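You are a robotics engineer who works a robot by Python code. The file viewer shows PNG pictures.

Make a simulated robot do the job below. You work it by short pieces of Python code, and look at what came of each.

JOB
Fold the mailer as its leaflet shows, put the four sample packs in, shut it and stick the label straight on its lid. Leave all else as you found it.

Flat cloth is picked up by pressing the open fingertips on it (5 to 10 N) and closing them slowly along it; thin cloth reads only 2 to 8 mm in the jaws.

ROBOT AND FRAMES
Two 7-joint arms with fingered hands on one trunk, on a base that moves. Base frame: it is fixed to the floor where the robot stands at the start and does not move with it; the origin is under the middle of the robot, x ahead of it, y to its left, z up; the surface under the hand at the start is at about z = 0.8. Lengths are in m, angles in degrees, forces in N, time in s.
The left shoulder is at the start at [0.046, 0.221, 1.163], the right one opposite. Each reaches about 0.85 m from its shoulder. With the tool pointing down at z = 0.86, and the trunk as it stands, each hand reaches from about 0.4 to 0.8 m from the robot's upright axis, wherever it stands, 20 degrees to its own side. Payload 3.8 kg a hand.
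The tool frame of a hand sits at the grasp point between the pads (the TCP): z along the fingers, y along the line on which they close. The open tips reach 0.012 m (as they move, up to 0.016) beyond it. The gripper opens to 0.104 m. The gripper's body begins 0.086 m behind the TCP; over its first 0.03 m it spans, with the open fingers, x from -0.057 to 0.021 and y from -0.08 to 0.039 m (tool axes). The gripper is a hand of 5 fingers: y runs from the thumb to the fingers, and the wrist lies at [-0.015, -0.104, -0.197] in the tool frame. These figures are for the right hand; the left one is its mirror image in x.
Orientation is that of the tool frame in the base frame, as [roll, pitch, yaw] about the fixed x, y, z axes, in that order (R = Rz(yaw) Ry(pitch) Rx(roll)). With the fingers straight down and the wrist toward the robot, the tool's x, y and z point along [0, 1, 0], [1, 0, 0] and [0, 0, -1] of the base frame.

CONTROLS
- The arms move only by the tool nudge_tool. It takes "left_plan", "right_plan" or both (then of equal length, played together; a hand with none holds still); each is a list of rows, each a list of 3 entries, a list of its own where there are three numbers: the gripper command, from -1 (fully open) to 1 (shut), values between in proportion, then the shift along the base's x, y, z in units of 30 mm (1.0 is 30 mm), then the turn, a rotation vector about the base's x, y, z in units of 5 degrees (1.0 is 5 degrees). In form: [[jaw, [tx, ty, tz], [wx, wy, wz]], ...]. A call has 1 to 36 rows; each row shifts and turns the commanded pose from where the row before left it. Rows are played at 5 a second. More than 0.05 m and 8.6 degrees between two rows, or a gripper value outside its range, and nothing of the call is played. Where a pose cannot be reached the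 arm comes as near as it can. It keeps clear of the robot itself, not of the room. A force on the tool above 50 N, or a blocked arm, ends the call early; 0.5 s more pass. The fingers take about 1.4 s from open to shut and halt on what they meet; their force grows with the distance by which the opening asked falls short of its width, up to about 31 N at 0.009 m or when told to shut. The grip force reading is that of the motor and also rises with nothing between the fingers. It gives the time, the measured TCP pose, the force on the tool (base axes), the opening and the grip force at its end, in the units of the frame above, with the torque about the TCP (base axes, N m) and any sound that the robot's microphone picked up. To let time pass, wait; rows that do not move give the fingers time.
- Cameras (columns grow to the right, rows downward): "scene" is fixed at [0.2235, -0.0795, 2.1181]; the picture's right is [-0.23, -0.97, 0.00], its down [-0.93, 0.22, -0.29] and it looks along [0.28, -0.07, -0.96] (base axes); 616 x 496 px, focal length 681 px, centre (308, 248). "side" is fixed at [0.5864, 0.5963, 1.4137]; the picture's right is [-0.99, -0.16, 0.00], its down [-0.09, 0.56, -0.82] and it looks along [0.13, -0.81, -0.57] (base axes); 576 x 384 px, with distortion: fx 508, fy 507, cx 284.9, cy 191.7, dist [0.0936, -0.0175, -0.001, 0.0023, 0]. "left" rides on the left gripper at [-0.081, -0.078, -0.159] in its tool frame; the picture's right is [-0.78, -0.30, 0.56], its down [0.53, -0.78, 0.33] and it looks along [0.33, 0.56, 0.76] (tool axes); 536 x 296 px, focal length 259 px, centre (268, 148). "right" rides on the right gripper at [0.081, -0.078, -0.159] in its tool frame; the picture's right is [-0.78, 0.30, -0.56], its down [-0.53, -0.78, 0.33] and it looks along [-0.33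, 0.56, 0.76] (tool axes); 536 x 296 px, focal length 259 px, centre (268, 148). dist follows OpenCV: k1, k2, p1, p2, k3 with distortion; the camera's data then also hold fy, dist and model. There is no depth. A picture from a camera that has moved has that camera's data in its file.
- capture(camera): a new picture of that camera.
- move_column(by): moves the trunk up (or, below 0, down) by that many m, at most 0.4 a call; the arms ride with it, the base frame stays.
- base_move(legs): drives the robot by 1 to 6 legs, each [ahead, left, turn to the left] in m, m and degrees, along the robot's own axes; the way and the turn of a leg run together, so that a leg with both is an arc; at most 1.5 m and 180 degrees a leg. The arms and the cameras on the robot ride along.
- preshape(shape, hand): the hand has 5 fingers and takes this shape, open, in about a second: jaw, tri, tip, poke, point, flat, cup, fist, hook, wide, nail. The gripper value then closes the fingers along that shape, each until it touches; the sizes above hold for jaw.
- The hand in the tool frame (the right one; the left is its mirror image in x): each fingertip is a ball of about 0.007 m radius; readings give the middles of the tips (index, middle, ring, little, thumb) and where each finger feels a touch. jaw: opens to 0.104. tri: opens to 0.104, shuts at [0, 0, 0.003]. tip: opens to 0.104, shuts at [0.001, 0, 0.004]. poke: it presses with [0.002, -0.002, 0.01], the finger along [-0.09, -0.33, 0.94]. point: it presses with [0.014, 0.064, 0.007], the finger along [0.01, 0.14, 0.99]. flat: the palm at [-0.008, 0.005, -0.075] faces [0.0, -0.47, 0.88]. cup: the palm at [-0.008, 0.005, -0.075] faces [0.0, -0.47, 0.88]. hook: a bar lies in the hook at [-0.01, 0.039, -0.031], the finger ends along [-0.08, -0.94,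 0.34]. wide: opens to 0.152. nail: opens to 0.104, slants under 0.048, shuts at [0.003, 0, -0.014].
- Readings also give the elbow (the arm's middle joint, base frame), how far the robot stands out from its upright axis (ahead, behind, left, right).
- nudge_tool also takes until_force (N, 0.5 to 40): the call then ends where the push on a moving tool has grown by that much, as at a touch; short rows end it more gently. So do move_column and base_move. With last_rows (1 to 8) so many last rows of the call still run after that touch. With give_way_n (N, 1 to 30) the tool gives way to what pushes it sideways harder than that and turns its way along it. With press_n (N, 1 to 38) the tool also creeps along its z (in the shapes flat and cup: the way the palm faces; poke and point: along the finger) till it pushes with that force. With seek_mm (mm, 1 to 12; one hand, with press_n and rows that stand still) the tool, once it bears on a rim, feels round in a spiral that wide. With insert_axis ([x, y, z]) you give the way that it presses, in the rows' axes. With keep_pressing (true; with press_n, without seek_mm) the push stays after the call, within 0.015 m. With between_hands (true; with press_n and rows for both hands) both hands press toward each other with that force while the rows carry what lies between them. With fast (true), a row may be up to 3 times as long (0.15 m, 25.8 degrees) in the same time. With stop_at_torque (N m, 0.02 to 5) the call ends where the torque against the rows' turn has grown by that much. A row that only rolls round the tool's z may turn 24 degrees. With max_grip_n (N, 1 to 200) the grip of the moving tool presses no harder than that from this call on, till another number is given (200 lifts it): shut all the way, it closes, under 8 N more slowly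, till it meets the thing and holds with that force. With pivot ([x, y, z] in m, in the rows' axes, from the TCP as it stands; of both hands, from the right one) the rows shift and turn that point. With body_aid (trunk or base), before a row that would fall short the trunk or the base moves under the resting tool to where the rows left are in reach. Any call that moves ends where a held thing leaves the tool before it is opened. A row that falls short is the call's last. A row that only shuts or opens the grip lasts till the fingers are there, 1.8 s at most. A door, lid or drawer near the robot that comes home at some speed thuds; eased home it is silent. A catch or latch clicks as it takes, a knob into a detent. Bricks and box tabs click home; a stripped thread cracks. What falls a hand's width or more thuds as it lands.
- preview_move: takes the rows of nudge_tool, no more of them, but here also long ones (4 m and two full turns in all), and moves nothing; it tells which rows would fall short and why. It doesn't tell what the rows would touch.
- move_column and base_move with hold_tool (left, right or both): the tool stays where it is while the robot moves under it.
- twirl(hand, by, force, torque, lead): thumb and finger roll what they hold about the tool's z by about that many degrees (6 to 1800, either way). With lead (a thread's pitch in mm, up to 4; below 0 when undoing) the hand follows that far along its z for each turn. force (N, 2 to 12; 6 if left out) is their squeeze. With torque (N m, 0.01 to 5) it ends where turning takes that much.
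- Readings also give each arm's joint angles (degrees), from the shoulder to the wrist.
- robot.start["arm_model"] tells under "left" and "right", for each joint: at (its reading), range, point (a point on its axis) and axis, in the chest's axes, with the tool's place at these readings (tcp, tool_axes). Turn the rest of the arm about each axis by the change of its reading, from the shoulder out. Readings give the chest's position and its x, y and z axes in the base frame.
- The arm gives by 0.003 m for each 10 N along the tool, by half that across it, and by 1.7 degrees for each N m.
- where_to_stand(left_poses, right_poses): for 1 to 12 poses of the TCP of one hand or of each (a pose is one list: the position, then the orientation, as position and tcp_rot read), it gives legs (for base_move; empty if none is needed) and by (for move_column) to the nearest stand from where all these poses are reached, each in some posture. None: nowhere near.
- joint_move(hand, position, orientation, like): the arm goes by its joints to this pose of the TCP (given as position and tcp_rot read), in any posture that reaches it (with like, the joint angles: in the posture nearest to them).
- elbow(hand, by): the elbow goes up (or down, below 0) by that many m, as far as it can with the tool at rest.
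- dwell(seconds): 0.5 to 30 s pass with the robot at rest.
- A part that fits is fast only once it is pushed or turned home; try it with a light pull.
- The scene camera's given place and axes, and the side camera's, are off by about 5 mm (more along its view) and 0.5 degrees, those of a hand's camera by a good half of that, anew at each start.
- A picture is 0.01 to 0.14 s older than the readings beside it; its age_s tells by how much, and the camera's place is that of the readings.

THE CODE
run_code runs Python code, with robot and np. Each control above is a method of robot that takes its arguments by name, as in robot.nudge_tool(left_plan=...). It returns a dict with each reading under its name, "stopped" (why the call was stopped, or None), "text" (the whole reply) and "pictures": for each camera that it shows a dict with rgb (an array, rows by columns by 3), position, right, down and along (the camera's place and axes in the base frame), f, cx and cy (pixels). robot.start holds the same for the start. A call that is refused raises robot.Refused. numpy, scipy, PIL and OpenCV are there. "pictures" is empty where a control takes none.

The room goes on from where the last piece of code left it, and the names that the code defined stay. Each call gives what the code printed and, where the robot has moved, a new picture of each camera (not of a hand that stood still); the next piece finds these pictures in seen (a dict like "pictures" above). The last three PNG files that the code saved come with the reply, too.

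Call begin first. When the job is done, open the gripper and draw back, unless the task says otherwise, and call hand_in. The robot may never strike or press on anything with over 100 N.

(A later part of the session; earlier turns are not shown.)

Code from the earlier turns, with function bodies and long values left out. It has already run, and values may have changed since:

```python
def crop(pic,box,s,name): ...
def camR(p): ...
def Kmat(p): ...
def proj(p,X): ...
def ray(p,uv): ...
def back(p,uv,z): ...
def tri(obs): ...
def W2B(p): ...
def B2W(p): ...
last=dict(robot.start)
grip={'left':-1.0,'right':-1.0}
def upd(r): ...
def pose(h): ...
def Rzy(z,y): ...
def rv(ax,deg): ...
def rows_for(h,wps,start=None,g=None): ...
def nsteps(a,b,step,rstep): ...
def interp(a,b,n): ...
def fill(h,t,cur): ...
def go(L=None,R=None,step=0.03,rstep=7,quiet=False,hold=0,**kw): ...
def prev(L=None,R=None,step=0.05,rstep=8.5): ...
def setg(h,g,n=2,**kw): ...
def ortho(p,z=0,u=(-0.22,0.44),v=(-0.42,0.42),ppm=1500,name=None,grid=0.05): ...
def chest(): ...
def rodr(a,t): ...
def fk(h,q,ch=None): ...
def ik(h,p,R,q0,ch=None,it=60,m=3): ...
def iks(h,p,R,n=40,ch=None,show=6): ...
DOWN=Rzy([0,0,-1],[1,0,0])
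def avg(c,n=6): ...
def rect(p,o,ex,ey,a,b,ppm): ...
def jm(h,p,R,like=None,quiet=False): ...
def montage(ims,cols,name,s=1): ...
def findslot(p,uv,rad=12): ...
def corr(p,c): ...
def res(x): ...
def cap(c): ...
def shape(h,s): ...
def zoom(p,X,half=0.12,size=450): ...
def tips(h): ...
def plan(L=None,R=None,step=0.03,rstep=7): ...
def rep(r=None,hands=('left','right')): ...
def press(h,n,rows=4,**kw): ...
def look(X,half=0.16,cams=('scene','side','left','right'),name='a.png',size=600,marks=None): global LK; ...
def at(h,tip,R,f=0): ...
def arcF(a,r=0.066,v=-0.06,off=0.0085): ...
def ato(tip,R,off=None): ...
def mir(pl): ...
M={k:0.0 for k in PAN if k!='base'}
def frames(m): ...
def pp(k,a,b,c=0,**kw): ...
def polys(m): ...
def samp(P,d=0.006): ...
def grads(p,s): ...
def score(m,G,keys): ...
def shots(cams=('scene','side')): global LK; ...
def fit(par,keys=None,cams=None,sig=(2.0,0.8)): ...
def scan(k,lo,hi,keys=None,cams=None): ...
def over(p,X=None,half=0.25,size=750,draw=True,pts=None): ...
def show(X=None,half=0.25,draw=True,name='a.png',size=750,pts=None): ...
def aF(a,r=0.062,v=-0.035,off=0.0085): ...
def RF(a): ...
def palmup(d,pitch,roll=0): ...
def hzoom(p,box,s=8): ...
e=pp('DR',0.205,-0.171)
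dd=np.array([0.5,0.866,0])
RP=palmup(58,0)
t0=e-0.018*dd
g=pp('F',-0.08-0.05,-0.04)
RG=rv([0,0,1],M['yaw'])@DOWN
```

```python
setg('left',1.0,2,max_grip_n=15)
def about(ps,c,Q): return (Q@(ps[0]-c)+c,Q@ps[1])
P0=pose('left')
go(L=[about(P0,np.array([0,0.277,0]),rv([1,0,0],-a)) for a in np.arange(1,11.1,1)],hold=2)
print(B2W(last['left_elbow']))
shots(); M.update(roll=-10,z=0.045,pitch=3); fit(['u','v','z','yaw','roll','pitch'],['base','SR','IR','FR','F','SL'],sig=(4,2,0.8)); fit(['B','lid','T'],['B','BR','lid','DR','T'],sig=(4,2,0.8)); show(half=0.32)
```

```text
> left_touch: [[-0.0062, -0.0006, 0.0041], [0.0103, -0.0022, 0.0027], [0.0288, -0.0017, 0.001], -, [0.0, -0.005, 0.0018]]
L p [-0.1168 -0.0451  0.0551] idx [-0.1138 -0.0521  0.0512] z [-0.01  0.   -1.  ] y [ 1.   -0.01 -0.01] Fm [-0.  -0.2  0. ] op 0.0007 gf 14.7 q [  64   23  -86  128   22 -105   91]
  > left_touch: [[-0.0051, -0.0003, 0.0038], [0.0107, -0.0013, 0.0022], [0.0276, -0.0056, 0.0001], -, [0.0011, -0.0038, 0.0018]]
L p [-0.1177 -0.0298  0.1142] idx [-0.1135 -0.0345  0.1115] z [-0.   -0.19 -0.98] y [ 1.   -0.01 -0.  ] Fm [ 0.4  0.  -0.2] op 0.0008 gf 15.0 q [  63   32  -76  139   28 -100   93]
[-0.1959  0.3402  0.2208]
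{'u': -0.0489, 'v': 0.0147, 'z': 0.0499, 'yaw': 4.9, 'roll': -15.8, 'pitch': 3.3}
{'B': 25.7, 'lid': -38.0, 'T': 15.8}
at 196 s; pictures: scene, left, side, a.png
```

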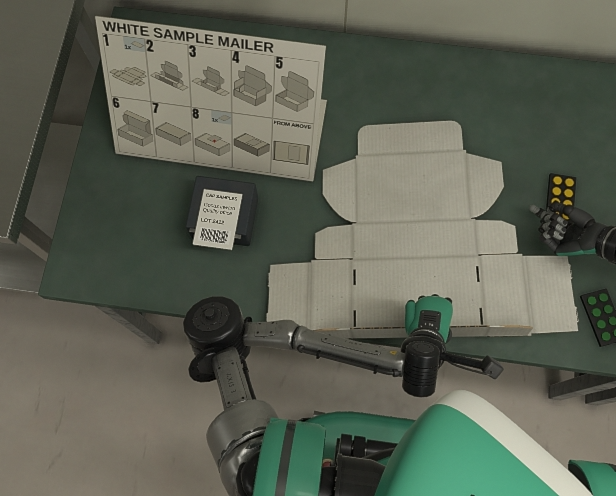

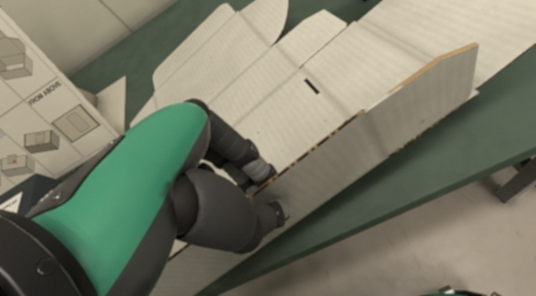

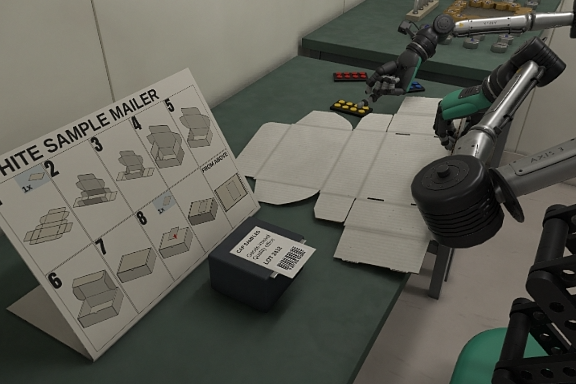

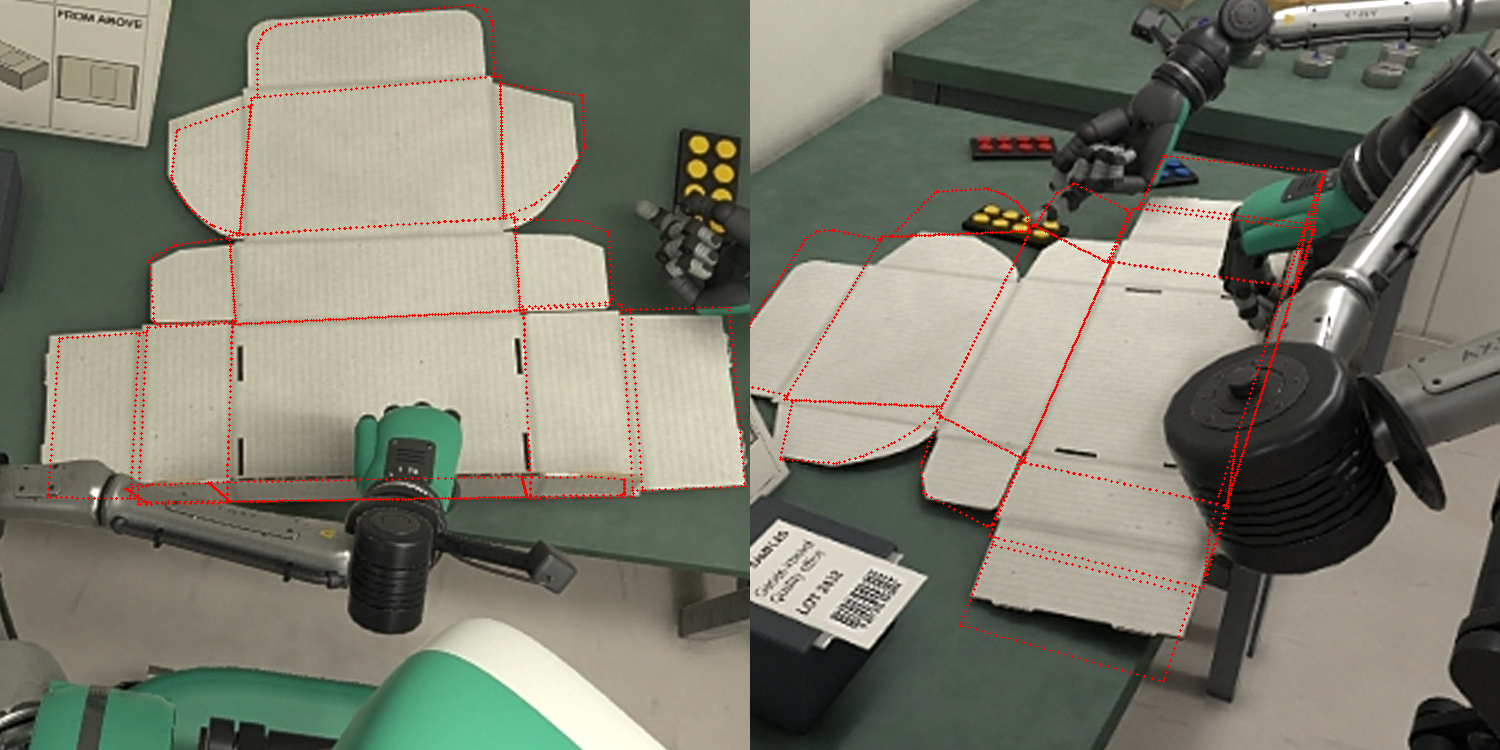

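```python
M.update(roll=-9,z=0.05,pitch=8,B=3,lid=3,T=0,yaw=5.5,u=-0.045,v=0.015)
fit(['u','v','z','yaw','roll','pitch'],['base','SR','IR','FR','F','SL','IL','B','BL','BR'],sig=(4,2,0.8)); fit(['u','v','z','yaw','roll','pitch','B','lid','T'],sig=(3,1.5,0.8)); fit(['SL','SR','F'],sig=(2,0.8)); show(half=0.32)
print(pp('DR',0.2815,-0.181),pp('DR',0.226,-0.181),pp('BR',0.14,-0.1955),pp('IR',0.07,-0.285))
```

```text
{'u': -0.0494, 'v': 0.0107, 'z': 0.0478, 'yaw': 6.5, 'roll': -7.3, 'pitch': 7.0}
{'u': -0.0486, 'v': 0.0073, 'z': 0.0466, 'yaw': 6.7, 'roll': -7.0, 'pitch': 6.8, 'B': 2.2, 'lid': -0.3, 'T': 2.7}
{'SL': -0.1, 'SR': 0.4, 'F': 73.7}
[ 0.2532 -0.1372  0.045 ] [ 0.1983 -0.1439  0.0498] [ 0.1151 -0.1685  0.059 ] [ 0.0577 -0.2649  0.0769]
at 196 s; pictures: a.png
```

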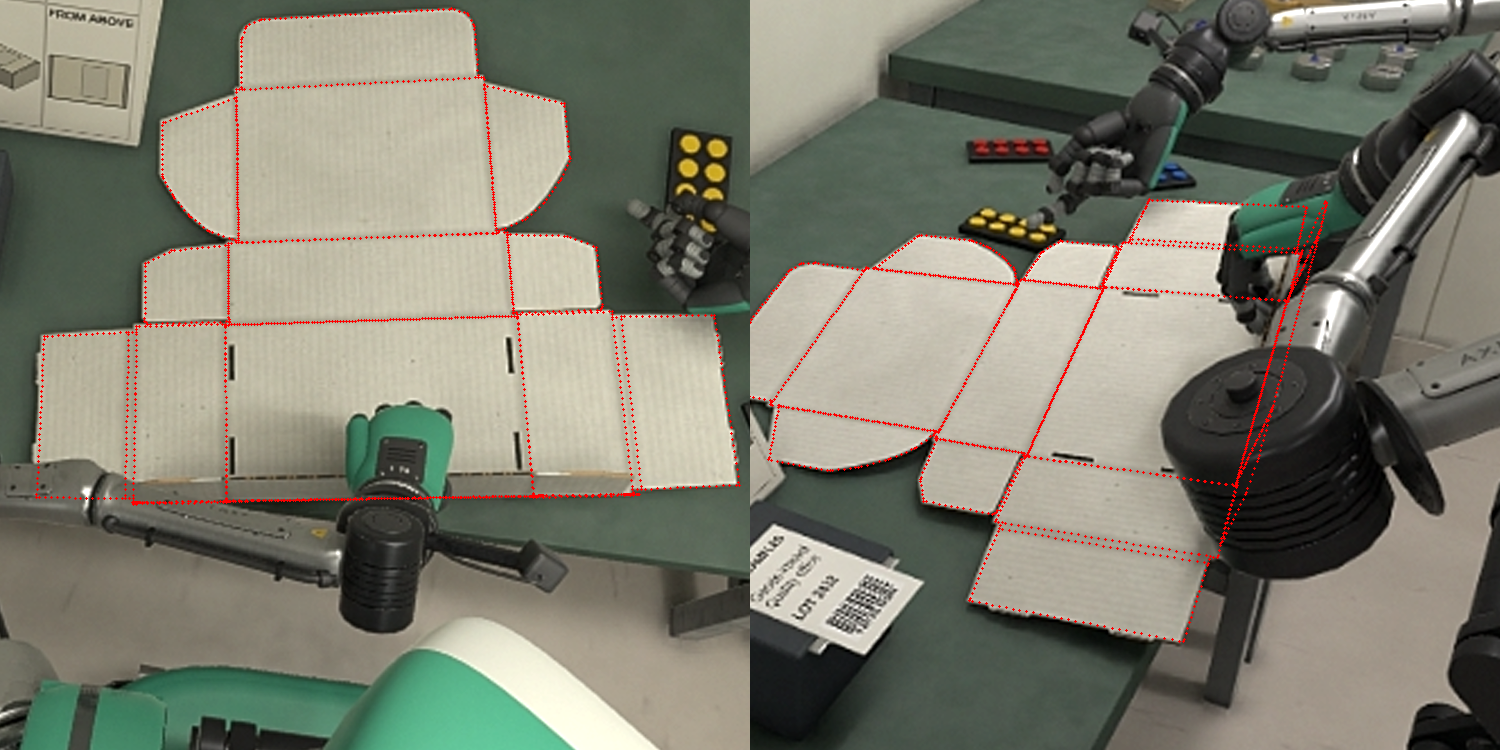

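```python
RP=palmup(78,8)
go(R=at('right',[0.20,-0.235,0.075],RP),quiet=True)
p,R=pose('left'); go(L=(p+[0.008,0.015,-0.005],rv([0,0,1],-6)@R),step=0.004,rstep=1,hold=2)
shots(); M.update(yaw=1,v=0.012,u=-0.04,F=88)
fit(['u','v','z','yaw','roll','pitch'],sig=(4,2,0.8)); show(half=0.32)
print(pp('DR',0.2815,-0.181),pp('DR',0.226,-0.181),pp('BR',0.14,-0.1955),pp('IR',0.07,-0.285))
```

```text
> left_touch: [[-0.0059, 0.0004, 0.0043], [0.0102, -0.0034, 0.0022], [0.0265, -0.0057, 0.0003], -, [0.0004, -0.0036, 0.0022]]
L p [-0.1106 -0.0158  0.1087] idx [-0.1056 -0.022   0.105 ] z [-0.02 -0.19 -0.98] y [ 0.99 -0.12 -0.  ] Fm [ 0.  -0.  -0.8] op 0.0001 gf 14.7 q [ 63  39 -75 140  31 -91  86]
{'u': -0.0398, 'v': 0.0266, 'z': 0.0417, 'yaw': 4.1, 'roll': -4.0, 'pitch': 6.9}
[ 0.2541 -0.1327  0.0304] [ 0.199  -0.1368  0.0353] [ 0.1148 -0.1576  0.0438] [ 0.0526 -0.2517  0.0573]
at 200 s; pictures: scene, right, left, side, a.png
```

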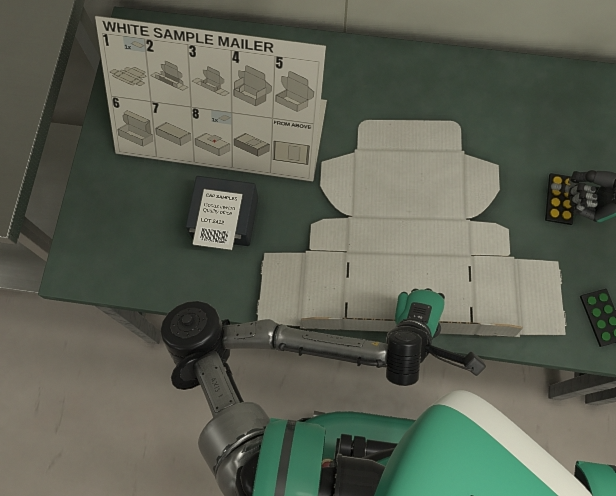

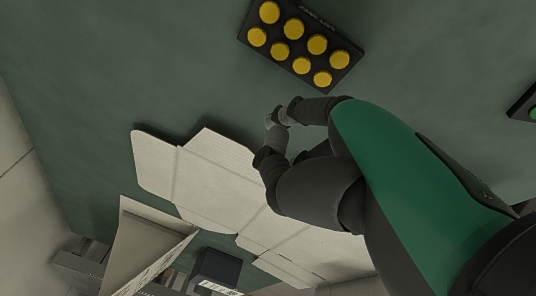

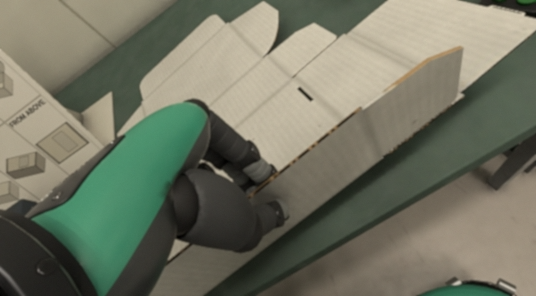

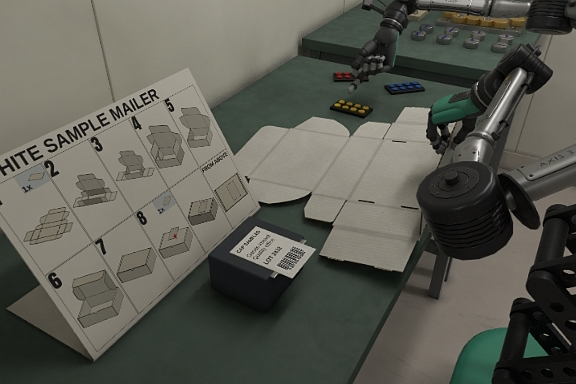

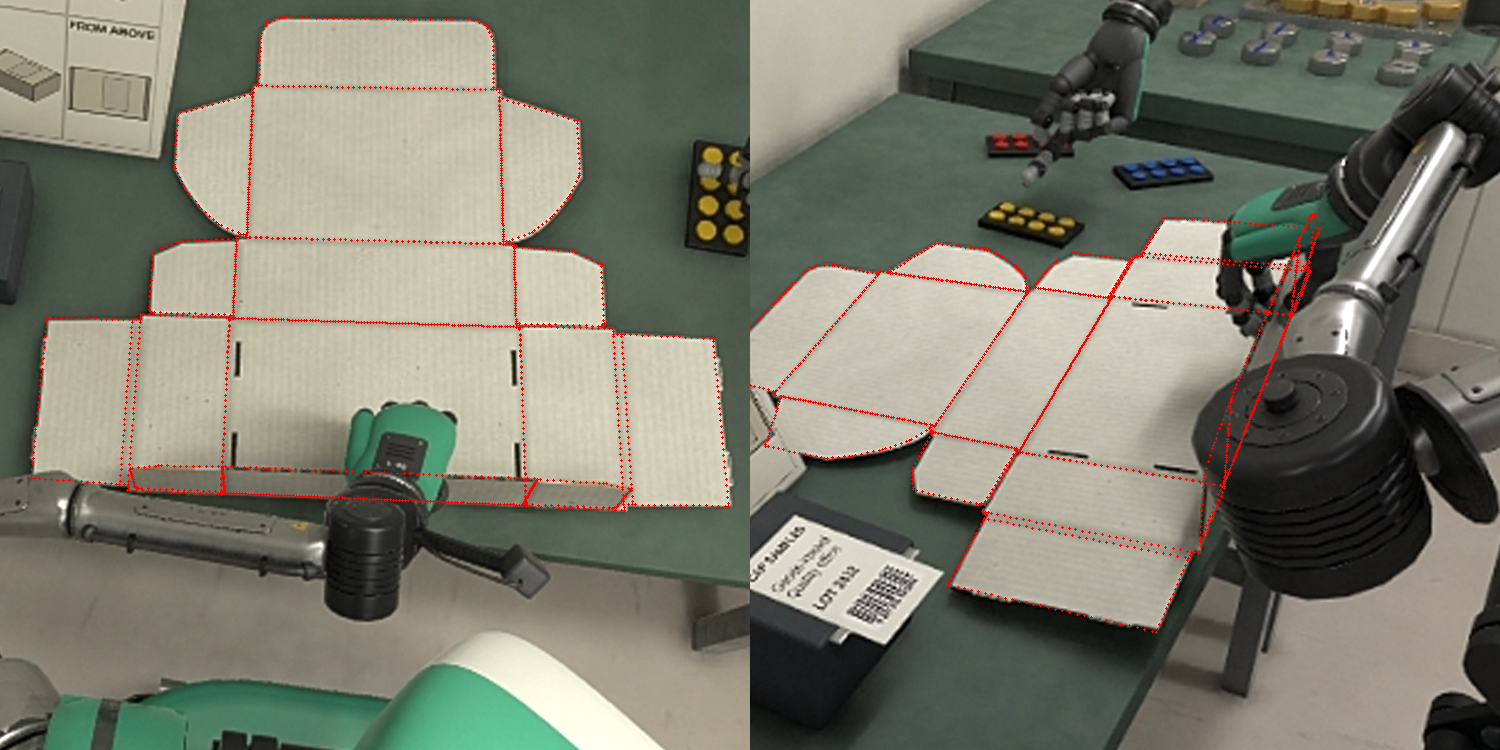

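```python
RP=palmup(66,5); dd=np.array([np.cos(np.radians(66)),np.sin(np.radians(66)),0])
t=pp('DR',0.228,-0.160); t[2]=0.013; print(t)
prev(R=[at('right',t-0.05*dd+[0,0,0.04],RP),at('right',t-0.04*dd,RP),at('right',t,RP)])
go(R=[at('right',t-0.05*dd+[0,0,0.04],RP),at('right',t-0.04*dd,RP)],step=0.015,quiet=True)
go(R=at('right',t,RP),step=0.005,until_force=2,hold=2)
shots(('right','side')); show(tips('right')[0],0.09,False)
```

```text
[ 0.1993 -0.1158  0.013 ]
every row is in reach
right fingertips at the last pose, as now bent (base frame): [[0.651, -0.543, 0.813], [0.598, -0.562, 0.887], [0.583, -0.555, 0.89], [0.573, -0.549, 0.891], [0.637, -0.563, 0.846]]
STOPPED: stopped in row 10 (right hand): the force on the tool changed by as much as was asked; the commanded pose now lies on the row's line, as far along as the tool got
  > left_touch: [[-0.0042, 0.0002, 0.0041], [0.0102, -0.0016, 0.002], [0.0277, -0.0035, -0.0013], -, [0.0018, -0.0034, 0.0033]]
  > right_touch: [[0.0095, 0.0688, -0.0032], -, -, -, -]
R p [ 0.1877 -0.1066  0.0736] idx [ 0.1977 -0.1166  0.0119] z [ 0.41  0.91 -0.09] y [-0.04 -0.08 -1.  ] F [-0.1  0.9  2.4] op 0.096 gf 0.1 q [ 63  38 -62  70 -79  51 -54]
at 205 s; pictures: scene, right, side, a.png
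```

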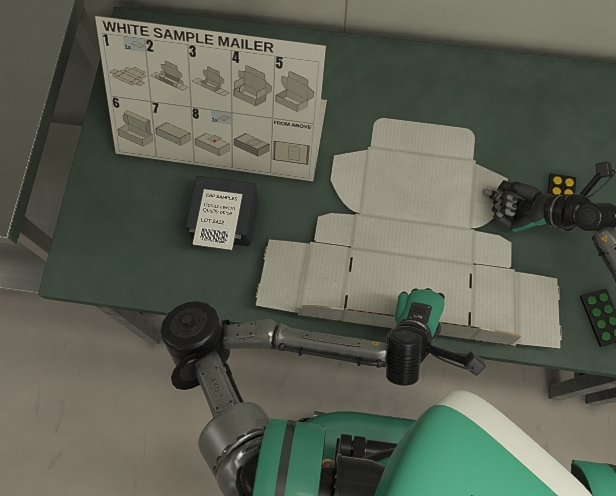

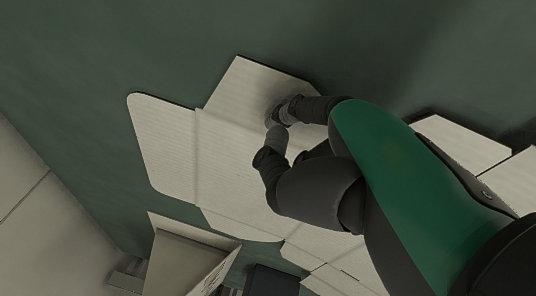

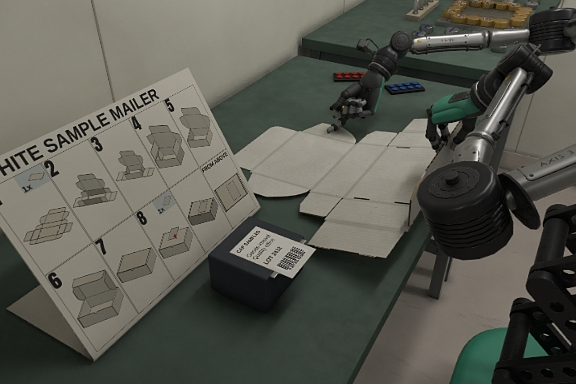

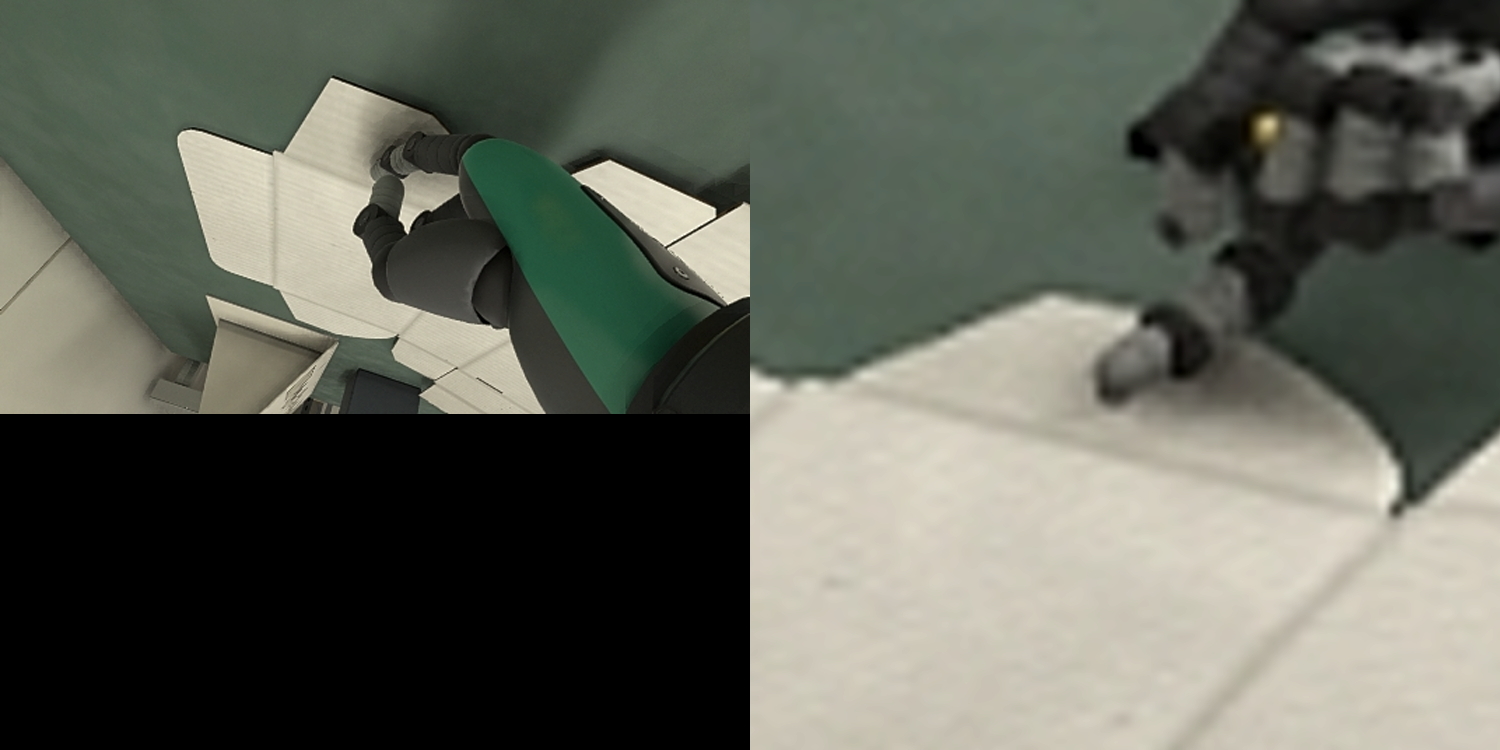

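```python
go(R=[pose('right')[0]+[0,0,0.04],pose('right')[0]+[0,-0.075,0.055]],quiet=True)
p,R=pose('left'); go(L=([-0.095,-0.04,0.16],rv([0,0,1],-4)@rv([0,1,0],10)@DOWN),step=0.006,rstep=1.5,hold=5)
upd(robot.dwell(seconds=3))
shots(); M.update(yaw=0,v=0.0,u=-0.03,z=0.08,roll=0,pitch=14,F=88)
fit(['u','v','z','yaw','roll','pitch'],sig=(6,4,2,0.8)); fit(['u','v','z','yaw','roll','pitch','B','lid','T'],sig=(2,0.8)); show(half=0.32)
print(pp('DR',0.2815,-0.181),pp('DR',0.226,-0.181),pp('BR',0.14,-0.1955),pp('IR',0.07,-0.285))
```

```text
> left_touch: [[-0.0035, -0.0005, 0.004], [0.0104, -0.0017, 0.002], [0.0272, -0.0029, 0.0002], -, [0.0023, -0.0038, 0.0034]]
L p [-0.0951 -0.0405  0.1597] idx [-0.0919 -0.0453  0.1553] z [-0.18  0.01 -0.98] y [ 0.98 -0.07 -0.18] Fm [ 0.1 -0.  -0.6] op 0.0002 gf 14.8 q [  79   23  -73  124   53 -106   85]
{'u': -0.0333, 'v': 0.0033, 'z': 0.0828, 'yaw': 2.4, 'roll': 0.5, 'pitch': 15.0}
{'u': -0.0332, 'v': 0.0034, 'z': 0.0837, 'yaw': 2.3, 'roll': 0.4, 'pitch': 15.6, 'B': 0.4, 'lid': 4.9, 'T': -0.2}
[ 0.2475 -0.1665  0.0217] [ 0.1929 -0.1687  0.0315] [ 0.1092 -0.1865  0.0481] [ 0.0454 -0.2787  0.0669]
at 212 s; pictures: scene, right, left, side, a.png
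```

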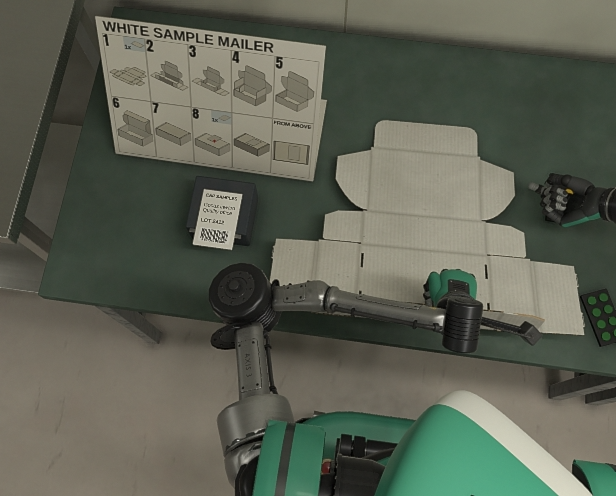

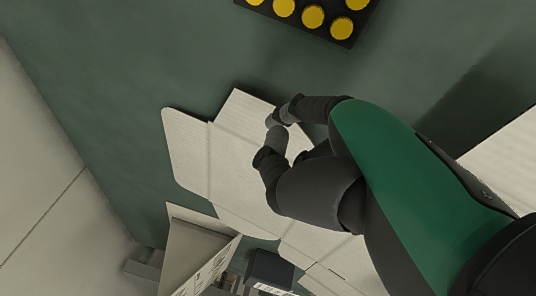

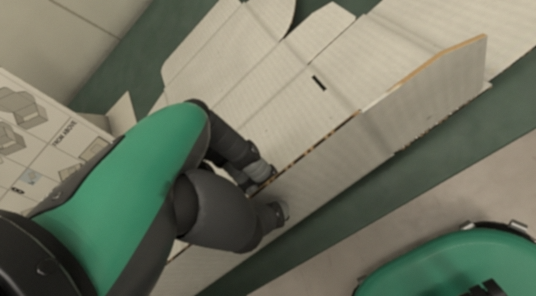

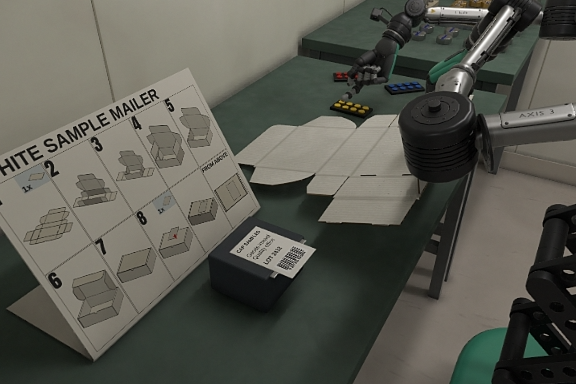

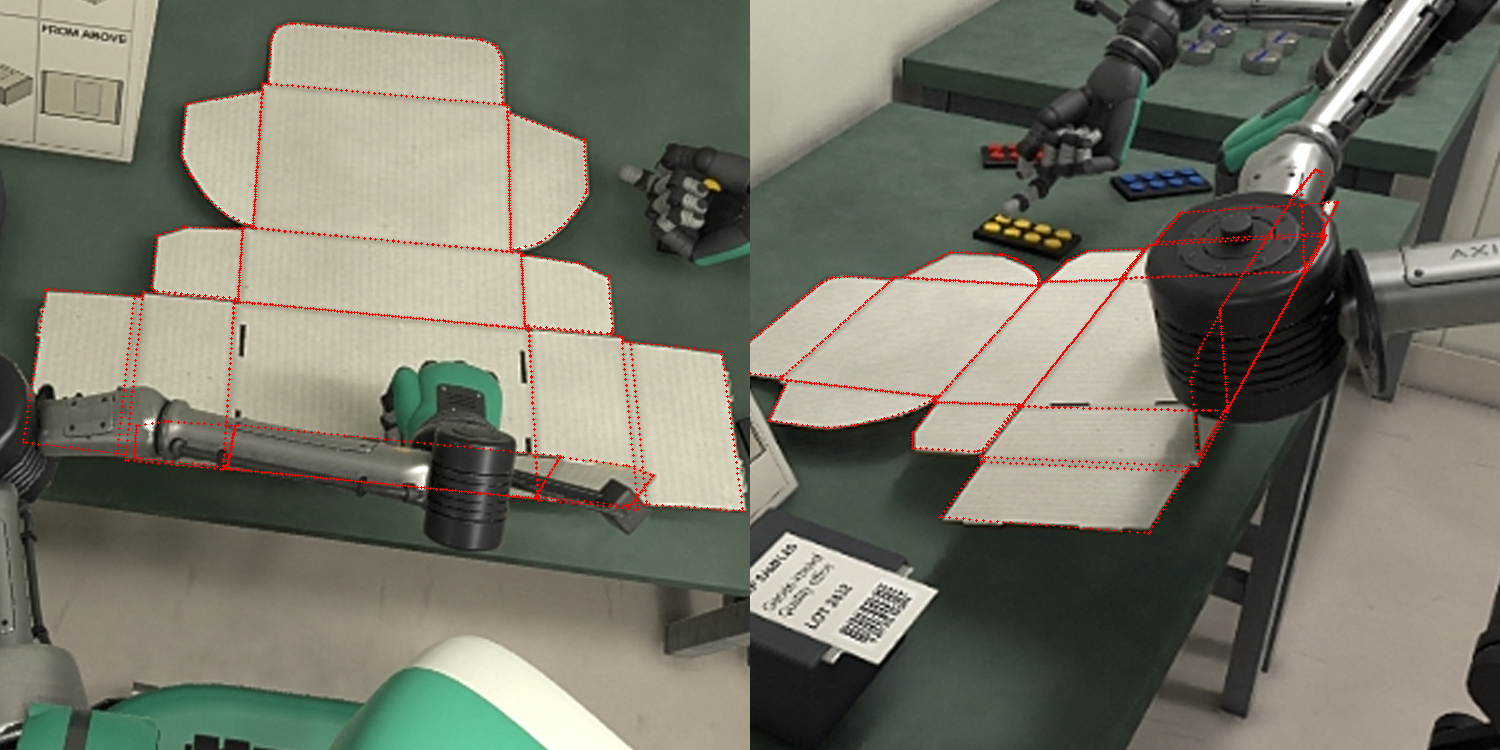

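```python
RP=palmup(82,6); dd=np.array([np.cos(np.radians(82)),np.sin(np.radians(82)),0])
t=pp('DR',0.235,-0.160); t[2]=0.0105; print(t)
prev(R=[at('right',t-0.04*dd+[0,0,0.04],RP),at('right',t-0.037*dd,RP),at('right',t,RP)])
go(R=[at('right',t-0.04*dd+[0,0,0.04],RP),at('right',t-0.037*dd,RP)],step=0.015,until_force=3)
shots(('right','side')); show(tips('right')[0],0.09,False)
```

```text
[ 0.2009 -0.1473  0.0105]
every row is in reach
right fingertips at the last pose, as now bent (base frame): [[0.643, -0.575, 0.808], [0.598, -0.606, 0.883], [0.582, -0.604, 0.886], [0.57, -0.601, 0.887], [0.635, -0.597, 0.842]]
  > left_touch: [[-0.0061, -0.0007, 0.0038], [0.0102, -0.002, 0.0023], [0.0276, -0.0033, -0.0007], -, [0.0002, -0.0033, 0.003]]
  > right_touch: [[0.0105, 0.0696, -0.0043], -, -, -, -]
R p [ 0.1833 -0.1775  0.0695] idx [ 0.1961 -0.1853  0.0079] z [ 0.14  0.99 -0.1 ] y [-0.01 -0.1  -0.99] F [1.2 0.2 0.6] op 0.096 gf 0.1 q [ 68  33 -58  44 -70  74 -85]
at 215 s; pictures: scene, right, side, a.png
```

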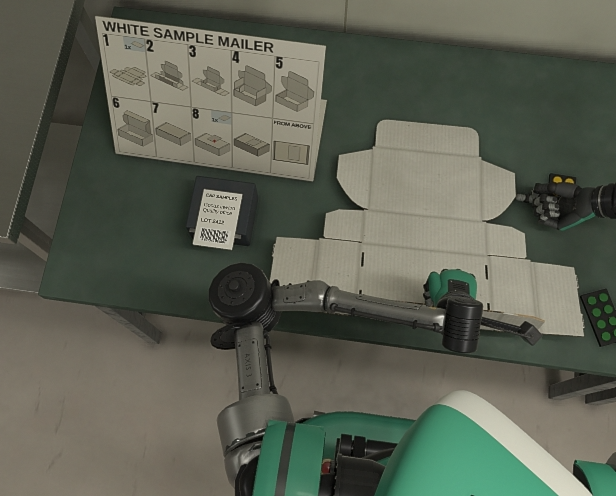

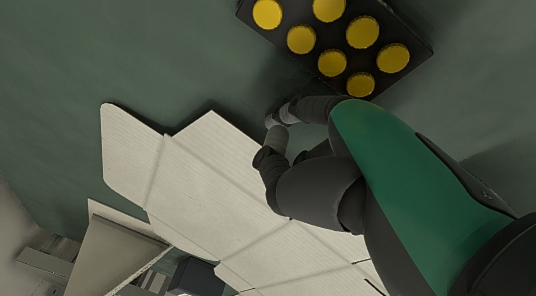

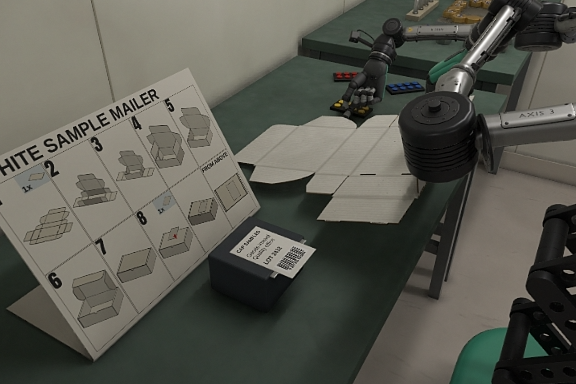

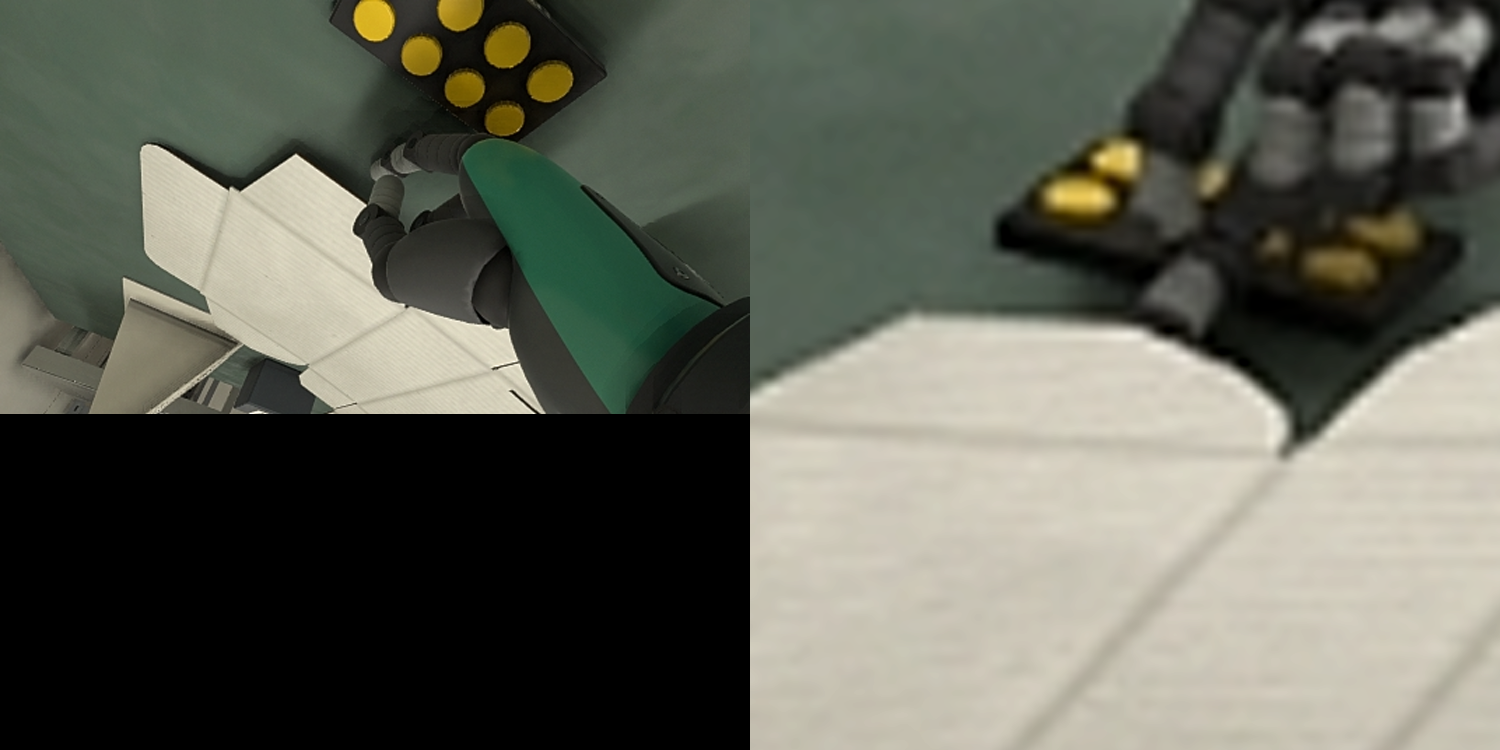

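```python
go(R=pose('right')[0]+0.04*dd+[0,0,0.002],step=0.006,until_force=3)
a=over(cap('right'),None,size=750,draw=False)
go(L=([-0.117,-0.036,0.057],rv([0,0,1],-5)@DOWN),step=0.006,rstep=1.5,until_force=4,hold=2)
shots(); M.update(yaw=2,v=0.003,u=-0.035,z=0.0,roll=0,pitch=0,B=4,lid=0,T=0,F=89)
fit(['u','v','yaw'],['base','SR','IR','FR','F','SL','IL','FL'],sig=(4,2,0.8)); fit(['B','lid','DR'],sig=(2,0.8)); show(half=0.32)
montage([a,over(cap('right'),None,size=750,draw=False)],2,'b.png')
```

```text
> left_touch: [[-0.0058, 0.0004, 0.004], [0.0098, -0.0018, 0.0016], [0.0269, -0.0042, -0.0008], -, [0.0003, -0.0042, 0.0037]]
R p [ 0.1899 -0.1377  0.0722] idx [ 0.203  -0.1465  0.0096] z [ 0.14  0.99 -0.1 ] y [-0.01 -0.1  -0.99] F [ 0.1 -0.5 -0.6] op 0.096 gf 0.1 q [ 69  30 -59  46 -72  72 -82]
  > left_touch: [[-0.009, -0.0004, 0.0045], [0.0102, -0.0025, 0.0022], [0.026, -0.0052, -0.0006], -, [-0.0006, -0.005, 0.0032]]
  > right_touch: [[0.0111, 0.0488, -0.0239], -, -, -, -]
L p [-0.1183 -0.034   0.0582] idx [-0.1164 -0.0434  0.0551] z [ 0.    0.01 -1.  ] y [ 1.   -0.08  0.  ] Fm [0.1 0.1 0.6] op 0.0 gf 15.3 q [ 74  27 -94 131  28 -98  96]
{'u': -0.0384, 'v': 0.0008, 'yaw': 2.1}
{'B': 5.2, 'lid': 0.9, 'DR': 7.0}
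at 222 s; pictures: scene, right, left, side, a.png, b.png
```

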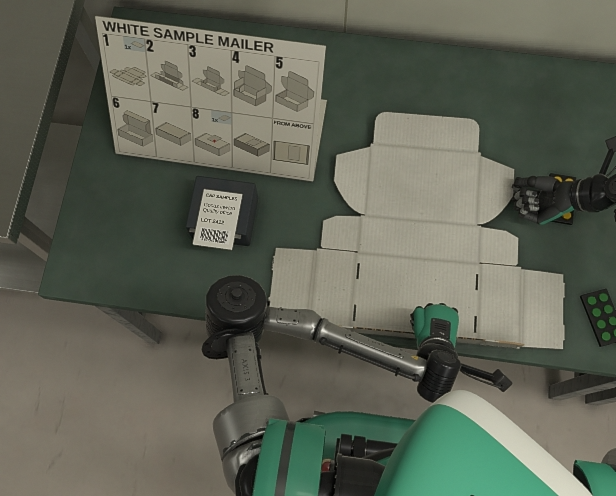

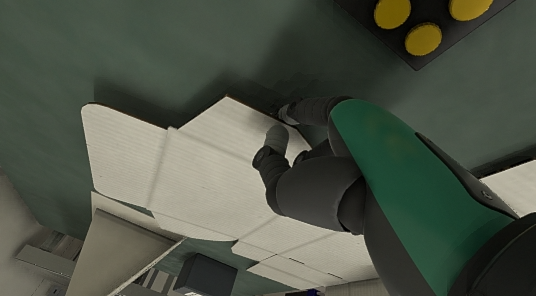

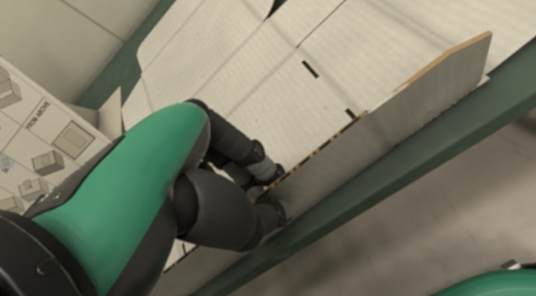

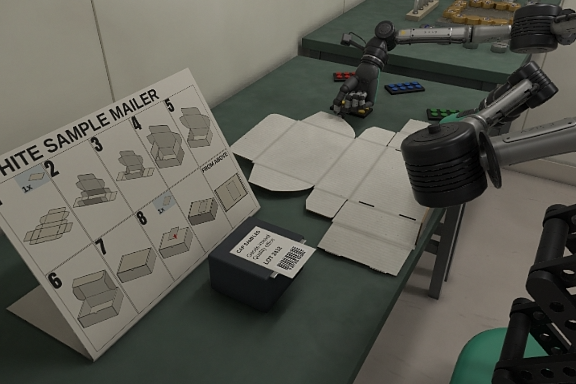

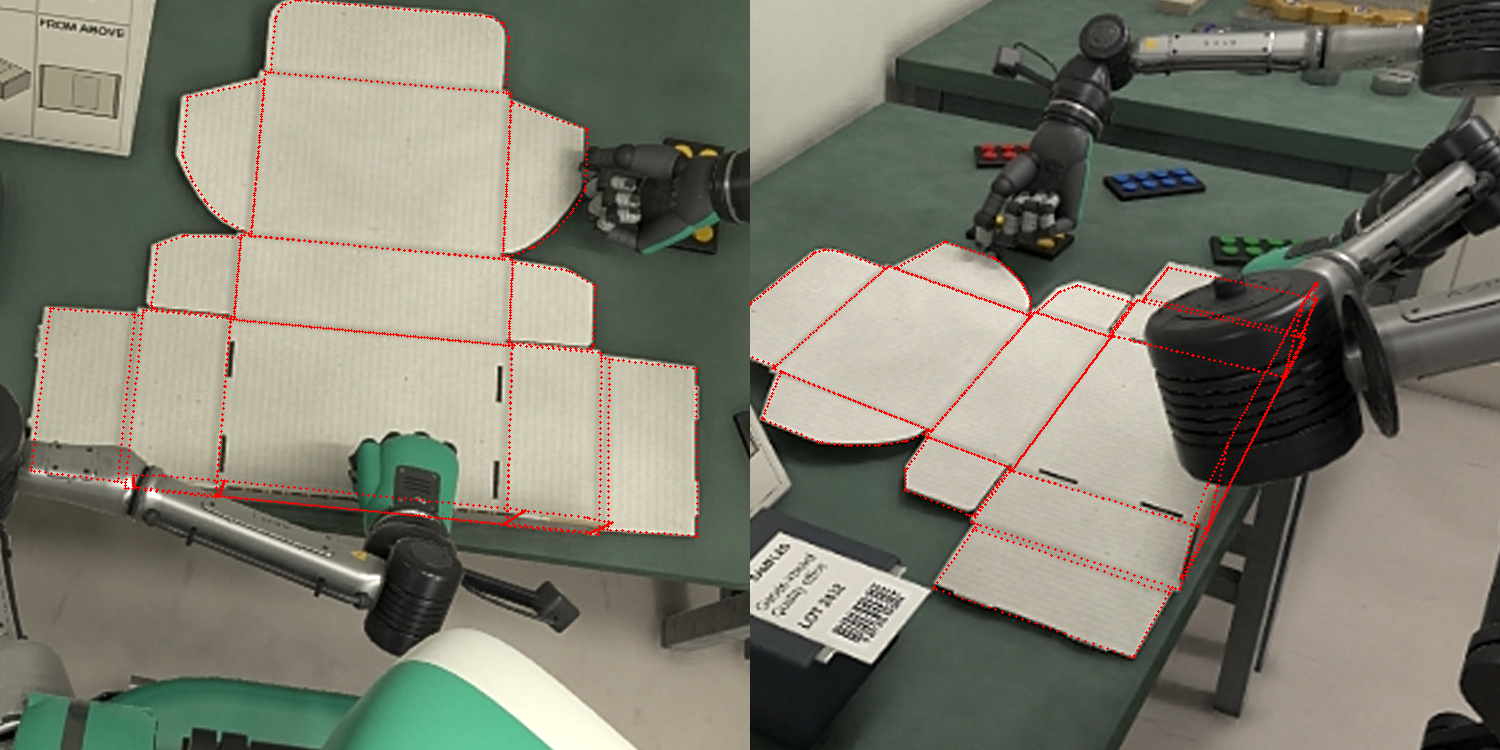

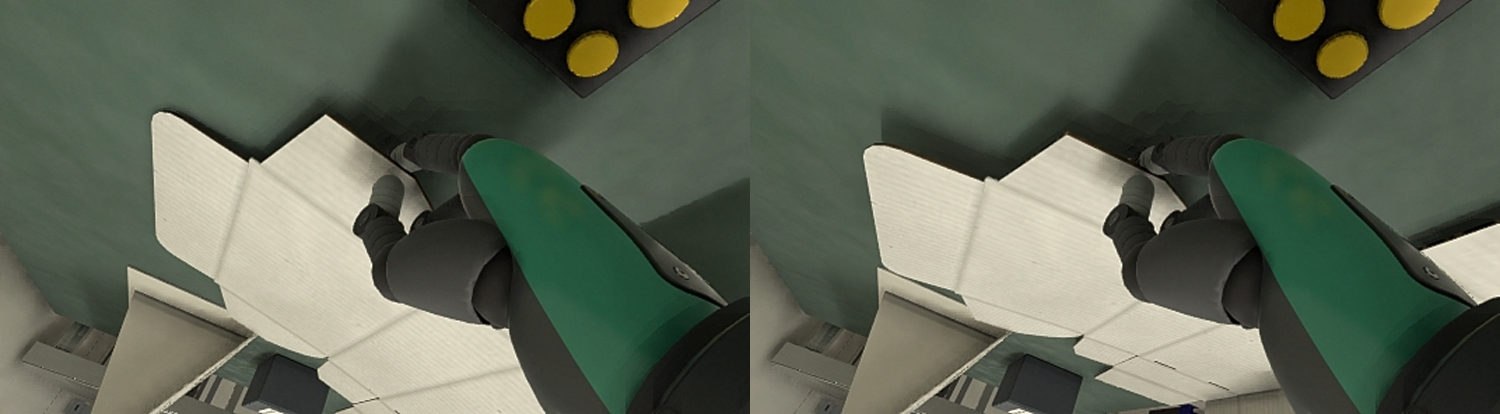

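```python
setg('left',0.2,2,max_grip_n=200)
go(L=pose('left')[0]+[0,0,0.06],quiet=True)
grip['left']=-1.0
RLh=rv([0,0,1],2)@rv([0,1,0],-12)@Rzy([0,0,-1],[0.0,-1,0])
go(L=[([-0.06,0.03,0.125],RLh),([-0.062,0.03,0.03],RLh)],quiet=True)
go(L=[-0.062,0.03,0.003],step=0.003,until_force=4); press('left',24,rows=6)
shots(); fit(['u','v','yaw'],['base','SR','IR','FR','F','SL','IL','FL'],sig=(4,2,0.8)); fit(['B','lid','DR'],sig=(2,0.8)); show(half=0.32); rep()
```

```text
> right_touch: [[0.0117, 0.0507, -0.0247], -, -, -, -]
L p [-0.119  -0.0339  0.0581] idx [-0.0919 -0.0426  0.0544] z [ 0.    0.01 -1.  ] y [ 1.   -0.08  0.  ] Fm [0.  0.1 0.1] op 0.0402 gf 0.2 q [ 74  26 -94 131  28 -98  96]
STOPPED: stopped in row 8 (left hand): the force on the tool changed by as much as was asked; the commanded pose now lies on the row's line, as far along as the tool got
  > left_touch: [[-0.0083, 0.0585, 0.0097], [0.0072, 0.0629, 0.012], -, -, -]
  > right_touch: [[0.0126, 0.0535, -0.0201], -, -, -, -]
L p [-0.061   0.0282  0.0132] idx [-0.065  -0.0311  0.0092] z [ 0.21  0.   -0.98] y [ 0.03 -1.    0.01] F [1.  0.1 0.9] op 0.0957 gf 0.1 q [ 79  52 -98 119  73 -38 -25]
  > left_still pressing with: 24
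  > left_touch: [[-0.0095, 0.0612, 0.008], -, -, -, [-0.0026, -0.0675, 0.0061]]
  > right_touch: [[0.012, 0.0517, -0.0187], -, -, -, -]
L p [-0.0603  0.0263  0.0105] idx [-0.0636 -0.0299  0.0073] z [ 0.21 -0.02 -0.98] y [ 0.03 -1.    0.03] Fm [-3.5  1.5 18.4] op 0.0953 gf 0.1 q [ 78  52 -97 118  74 -36 -26]
{'u': -0.0417, 'v': 0.0065, 'yaw': 2.4}
{'B': 5.8, 'lid': -0.2, 'DR': 4.8}
L p [-0.0603  0.0263  0.0105] idx [-0.0636 -0.0299  0.0073] z [ 0.21 -0.02 -0.98] y [ 0.03 -1.    0.03] F [-4.   0.4 24.6] op 0.0953 gf 0.1 q [ 78  52 -97 118  74 -36 -26]
R p [ 0.1884 -0.1386  0.0728] idx [ 0.2021 -0.1476  0.0104] z [ 0.14  0.99 -0.1 ] y [-0.01 -0.1  -0.99] F [ 0.5 -0.1 -1.1] op 0.0001 gf 0.1 q [ 69  29 -59  46 -72  72 -82]
at 233 s; pictures: scene, left, side, a.png
```

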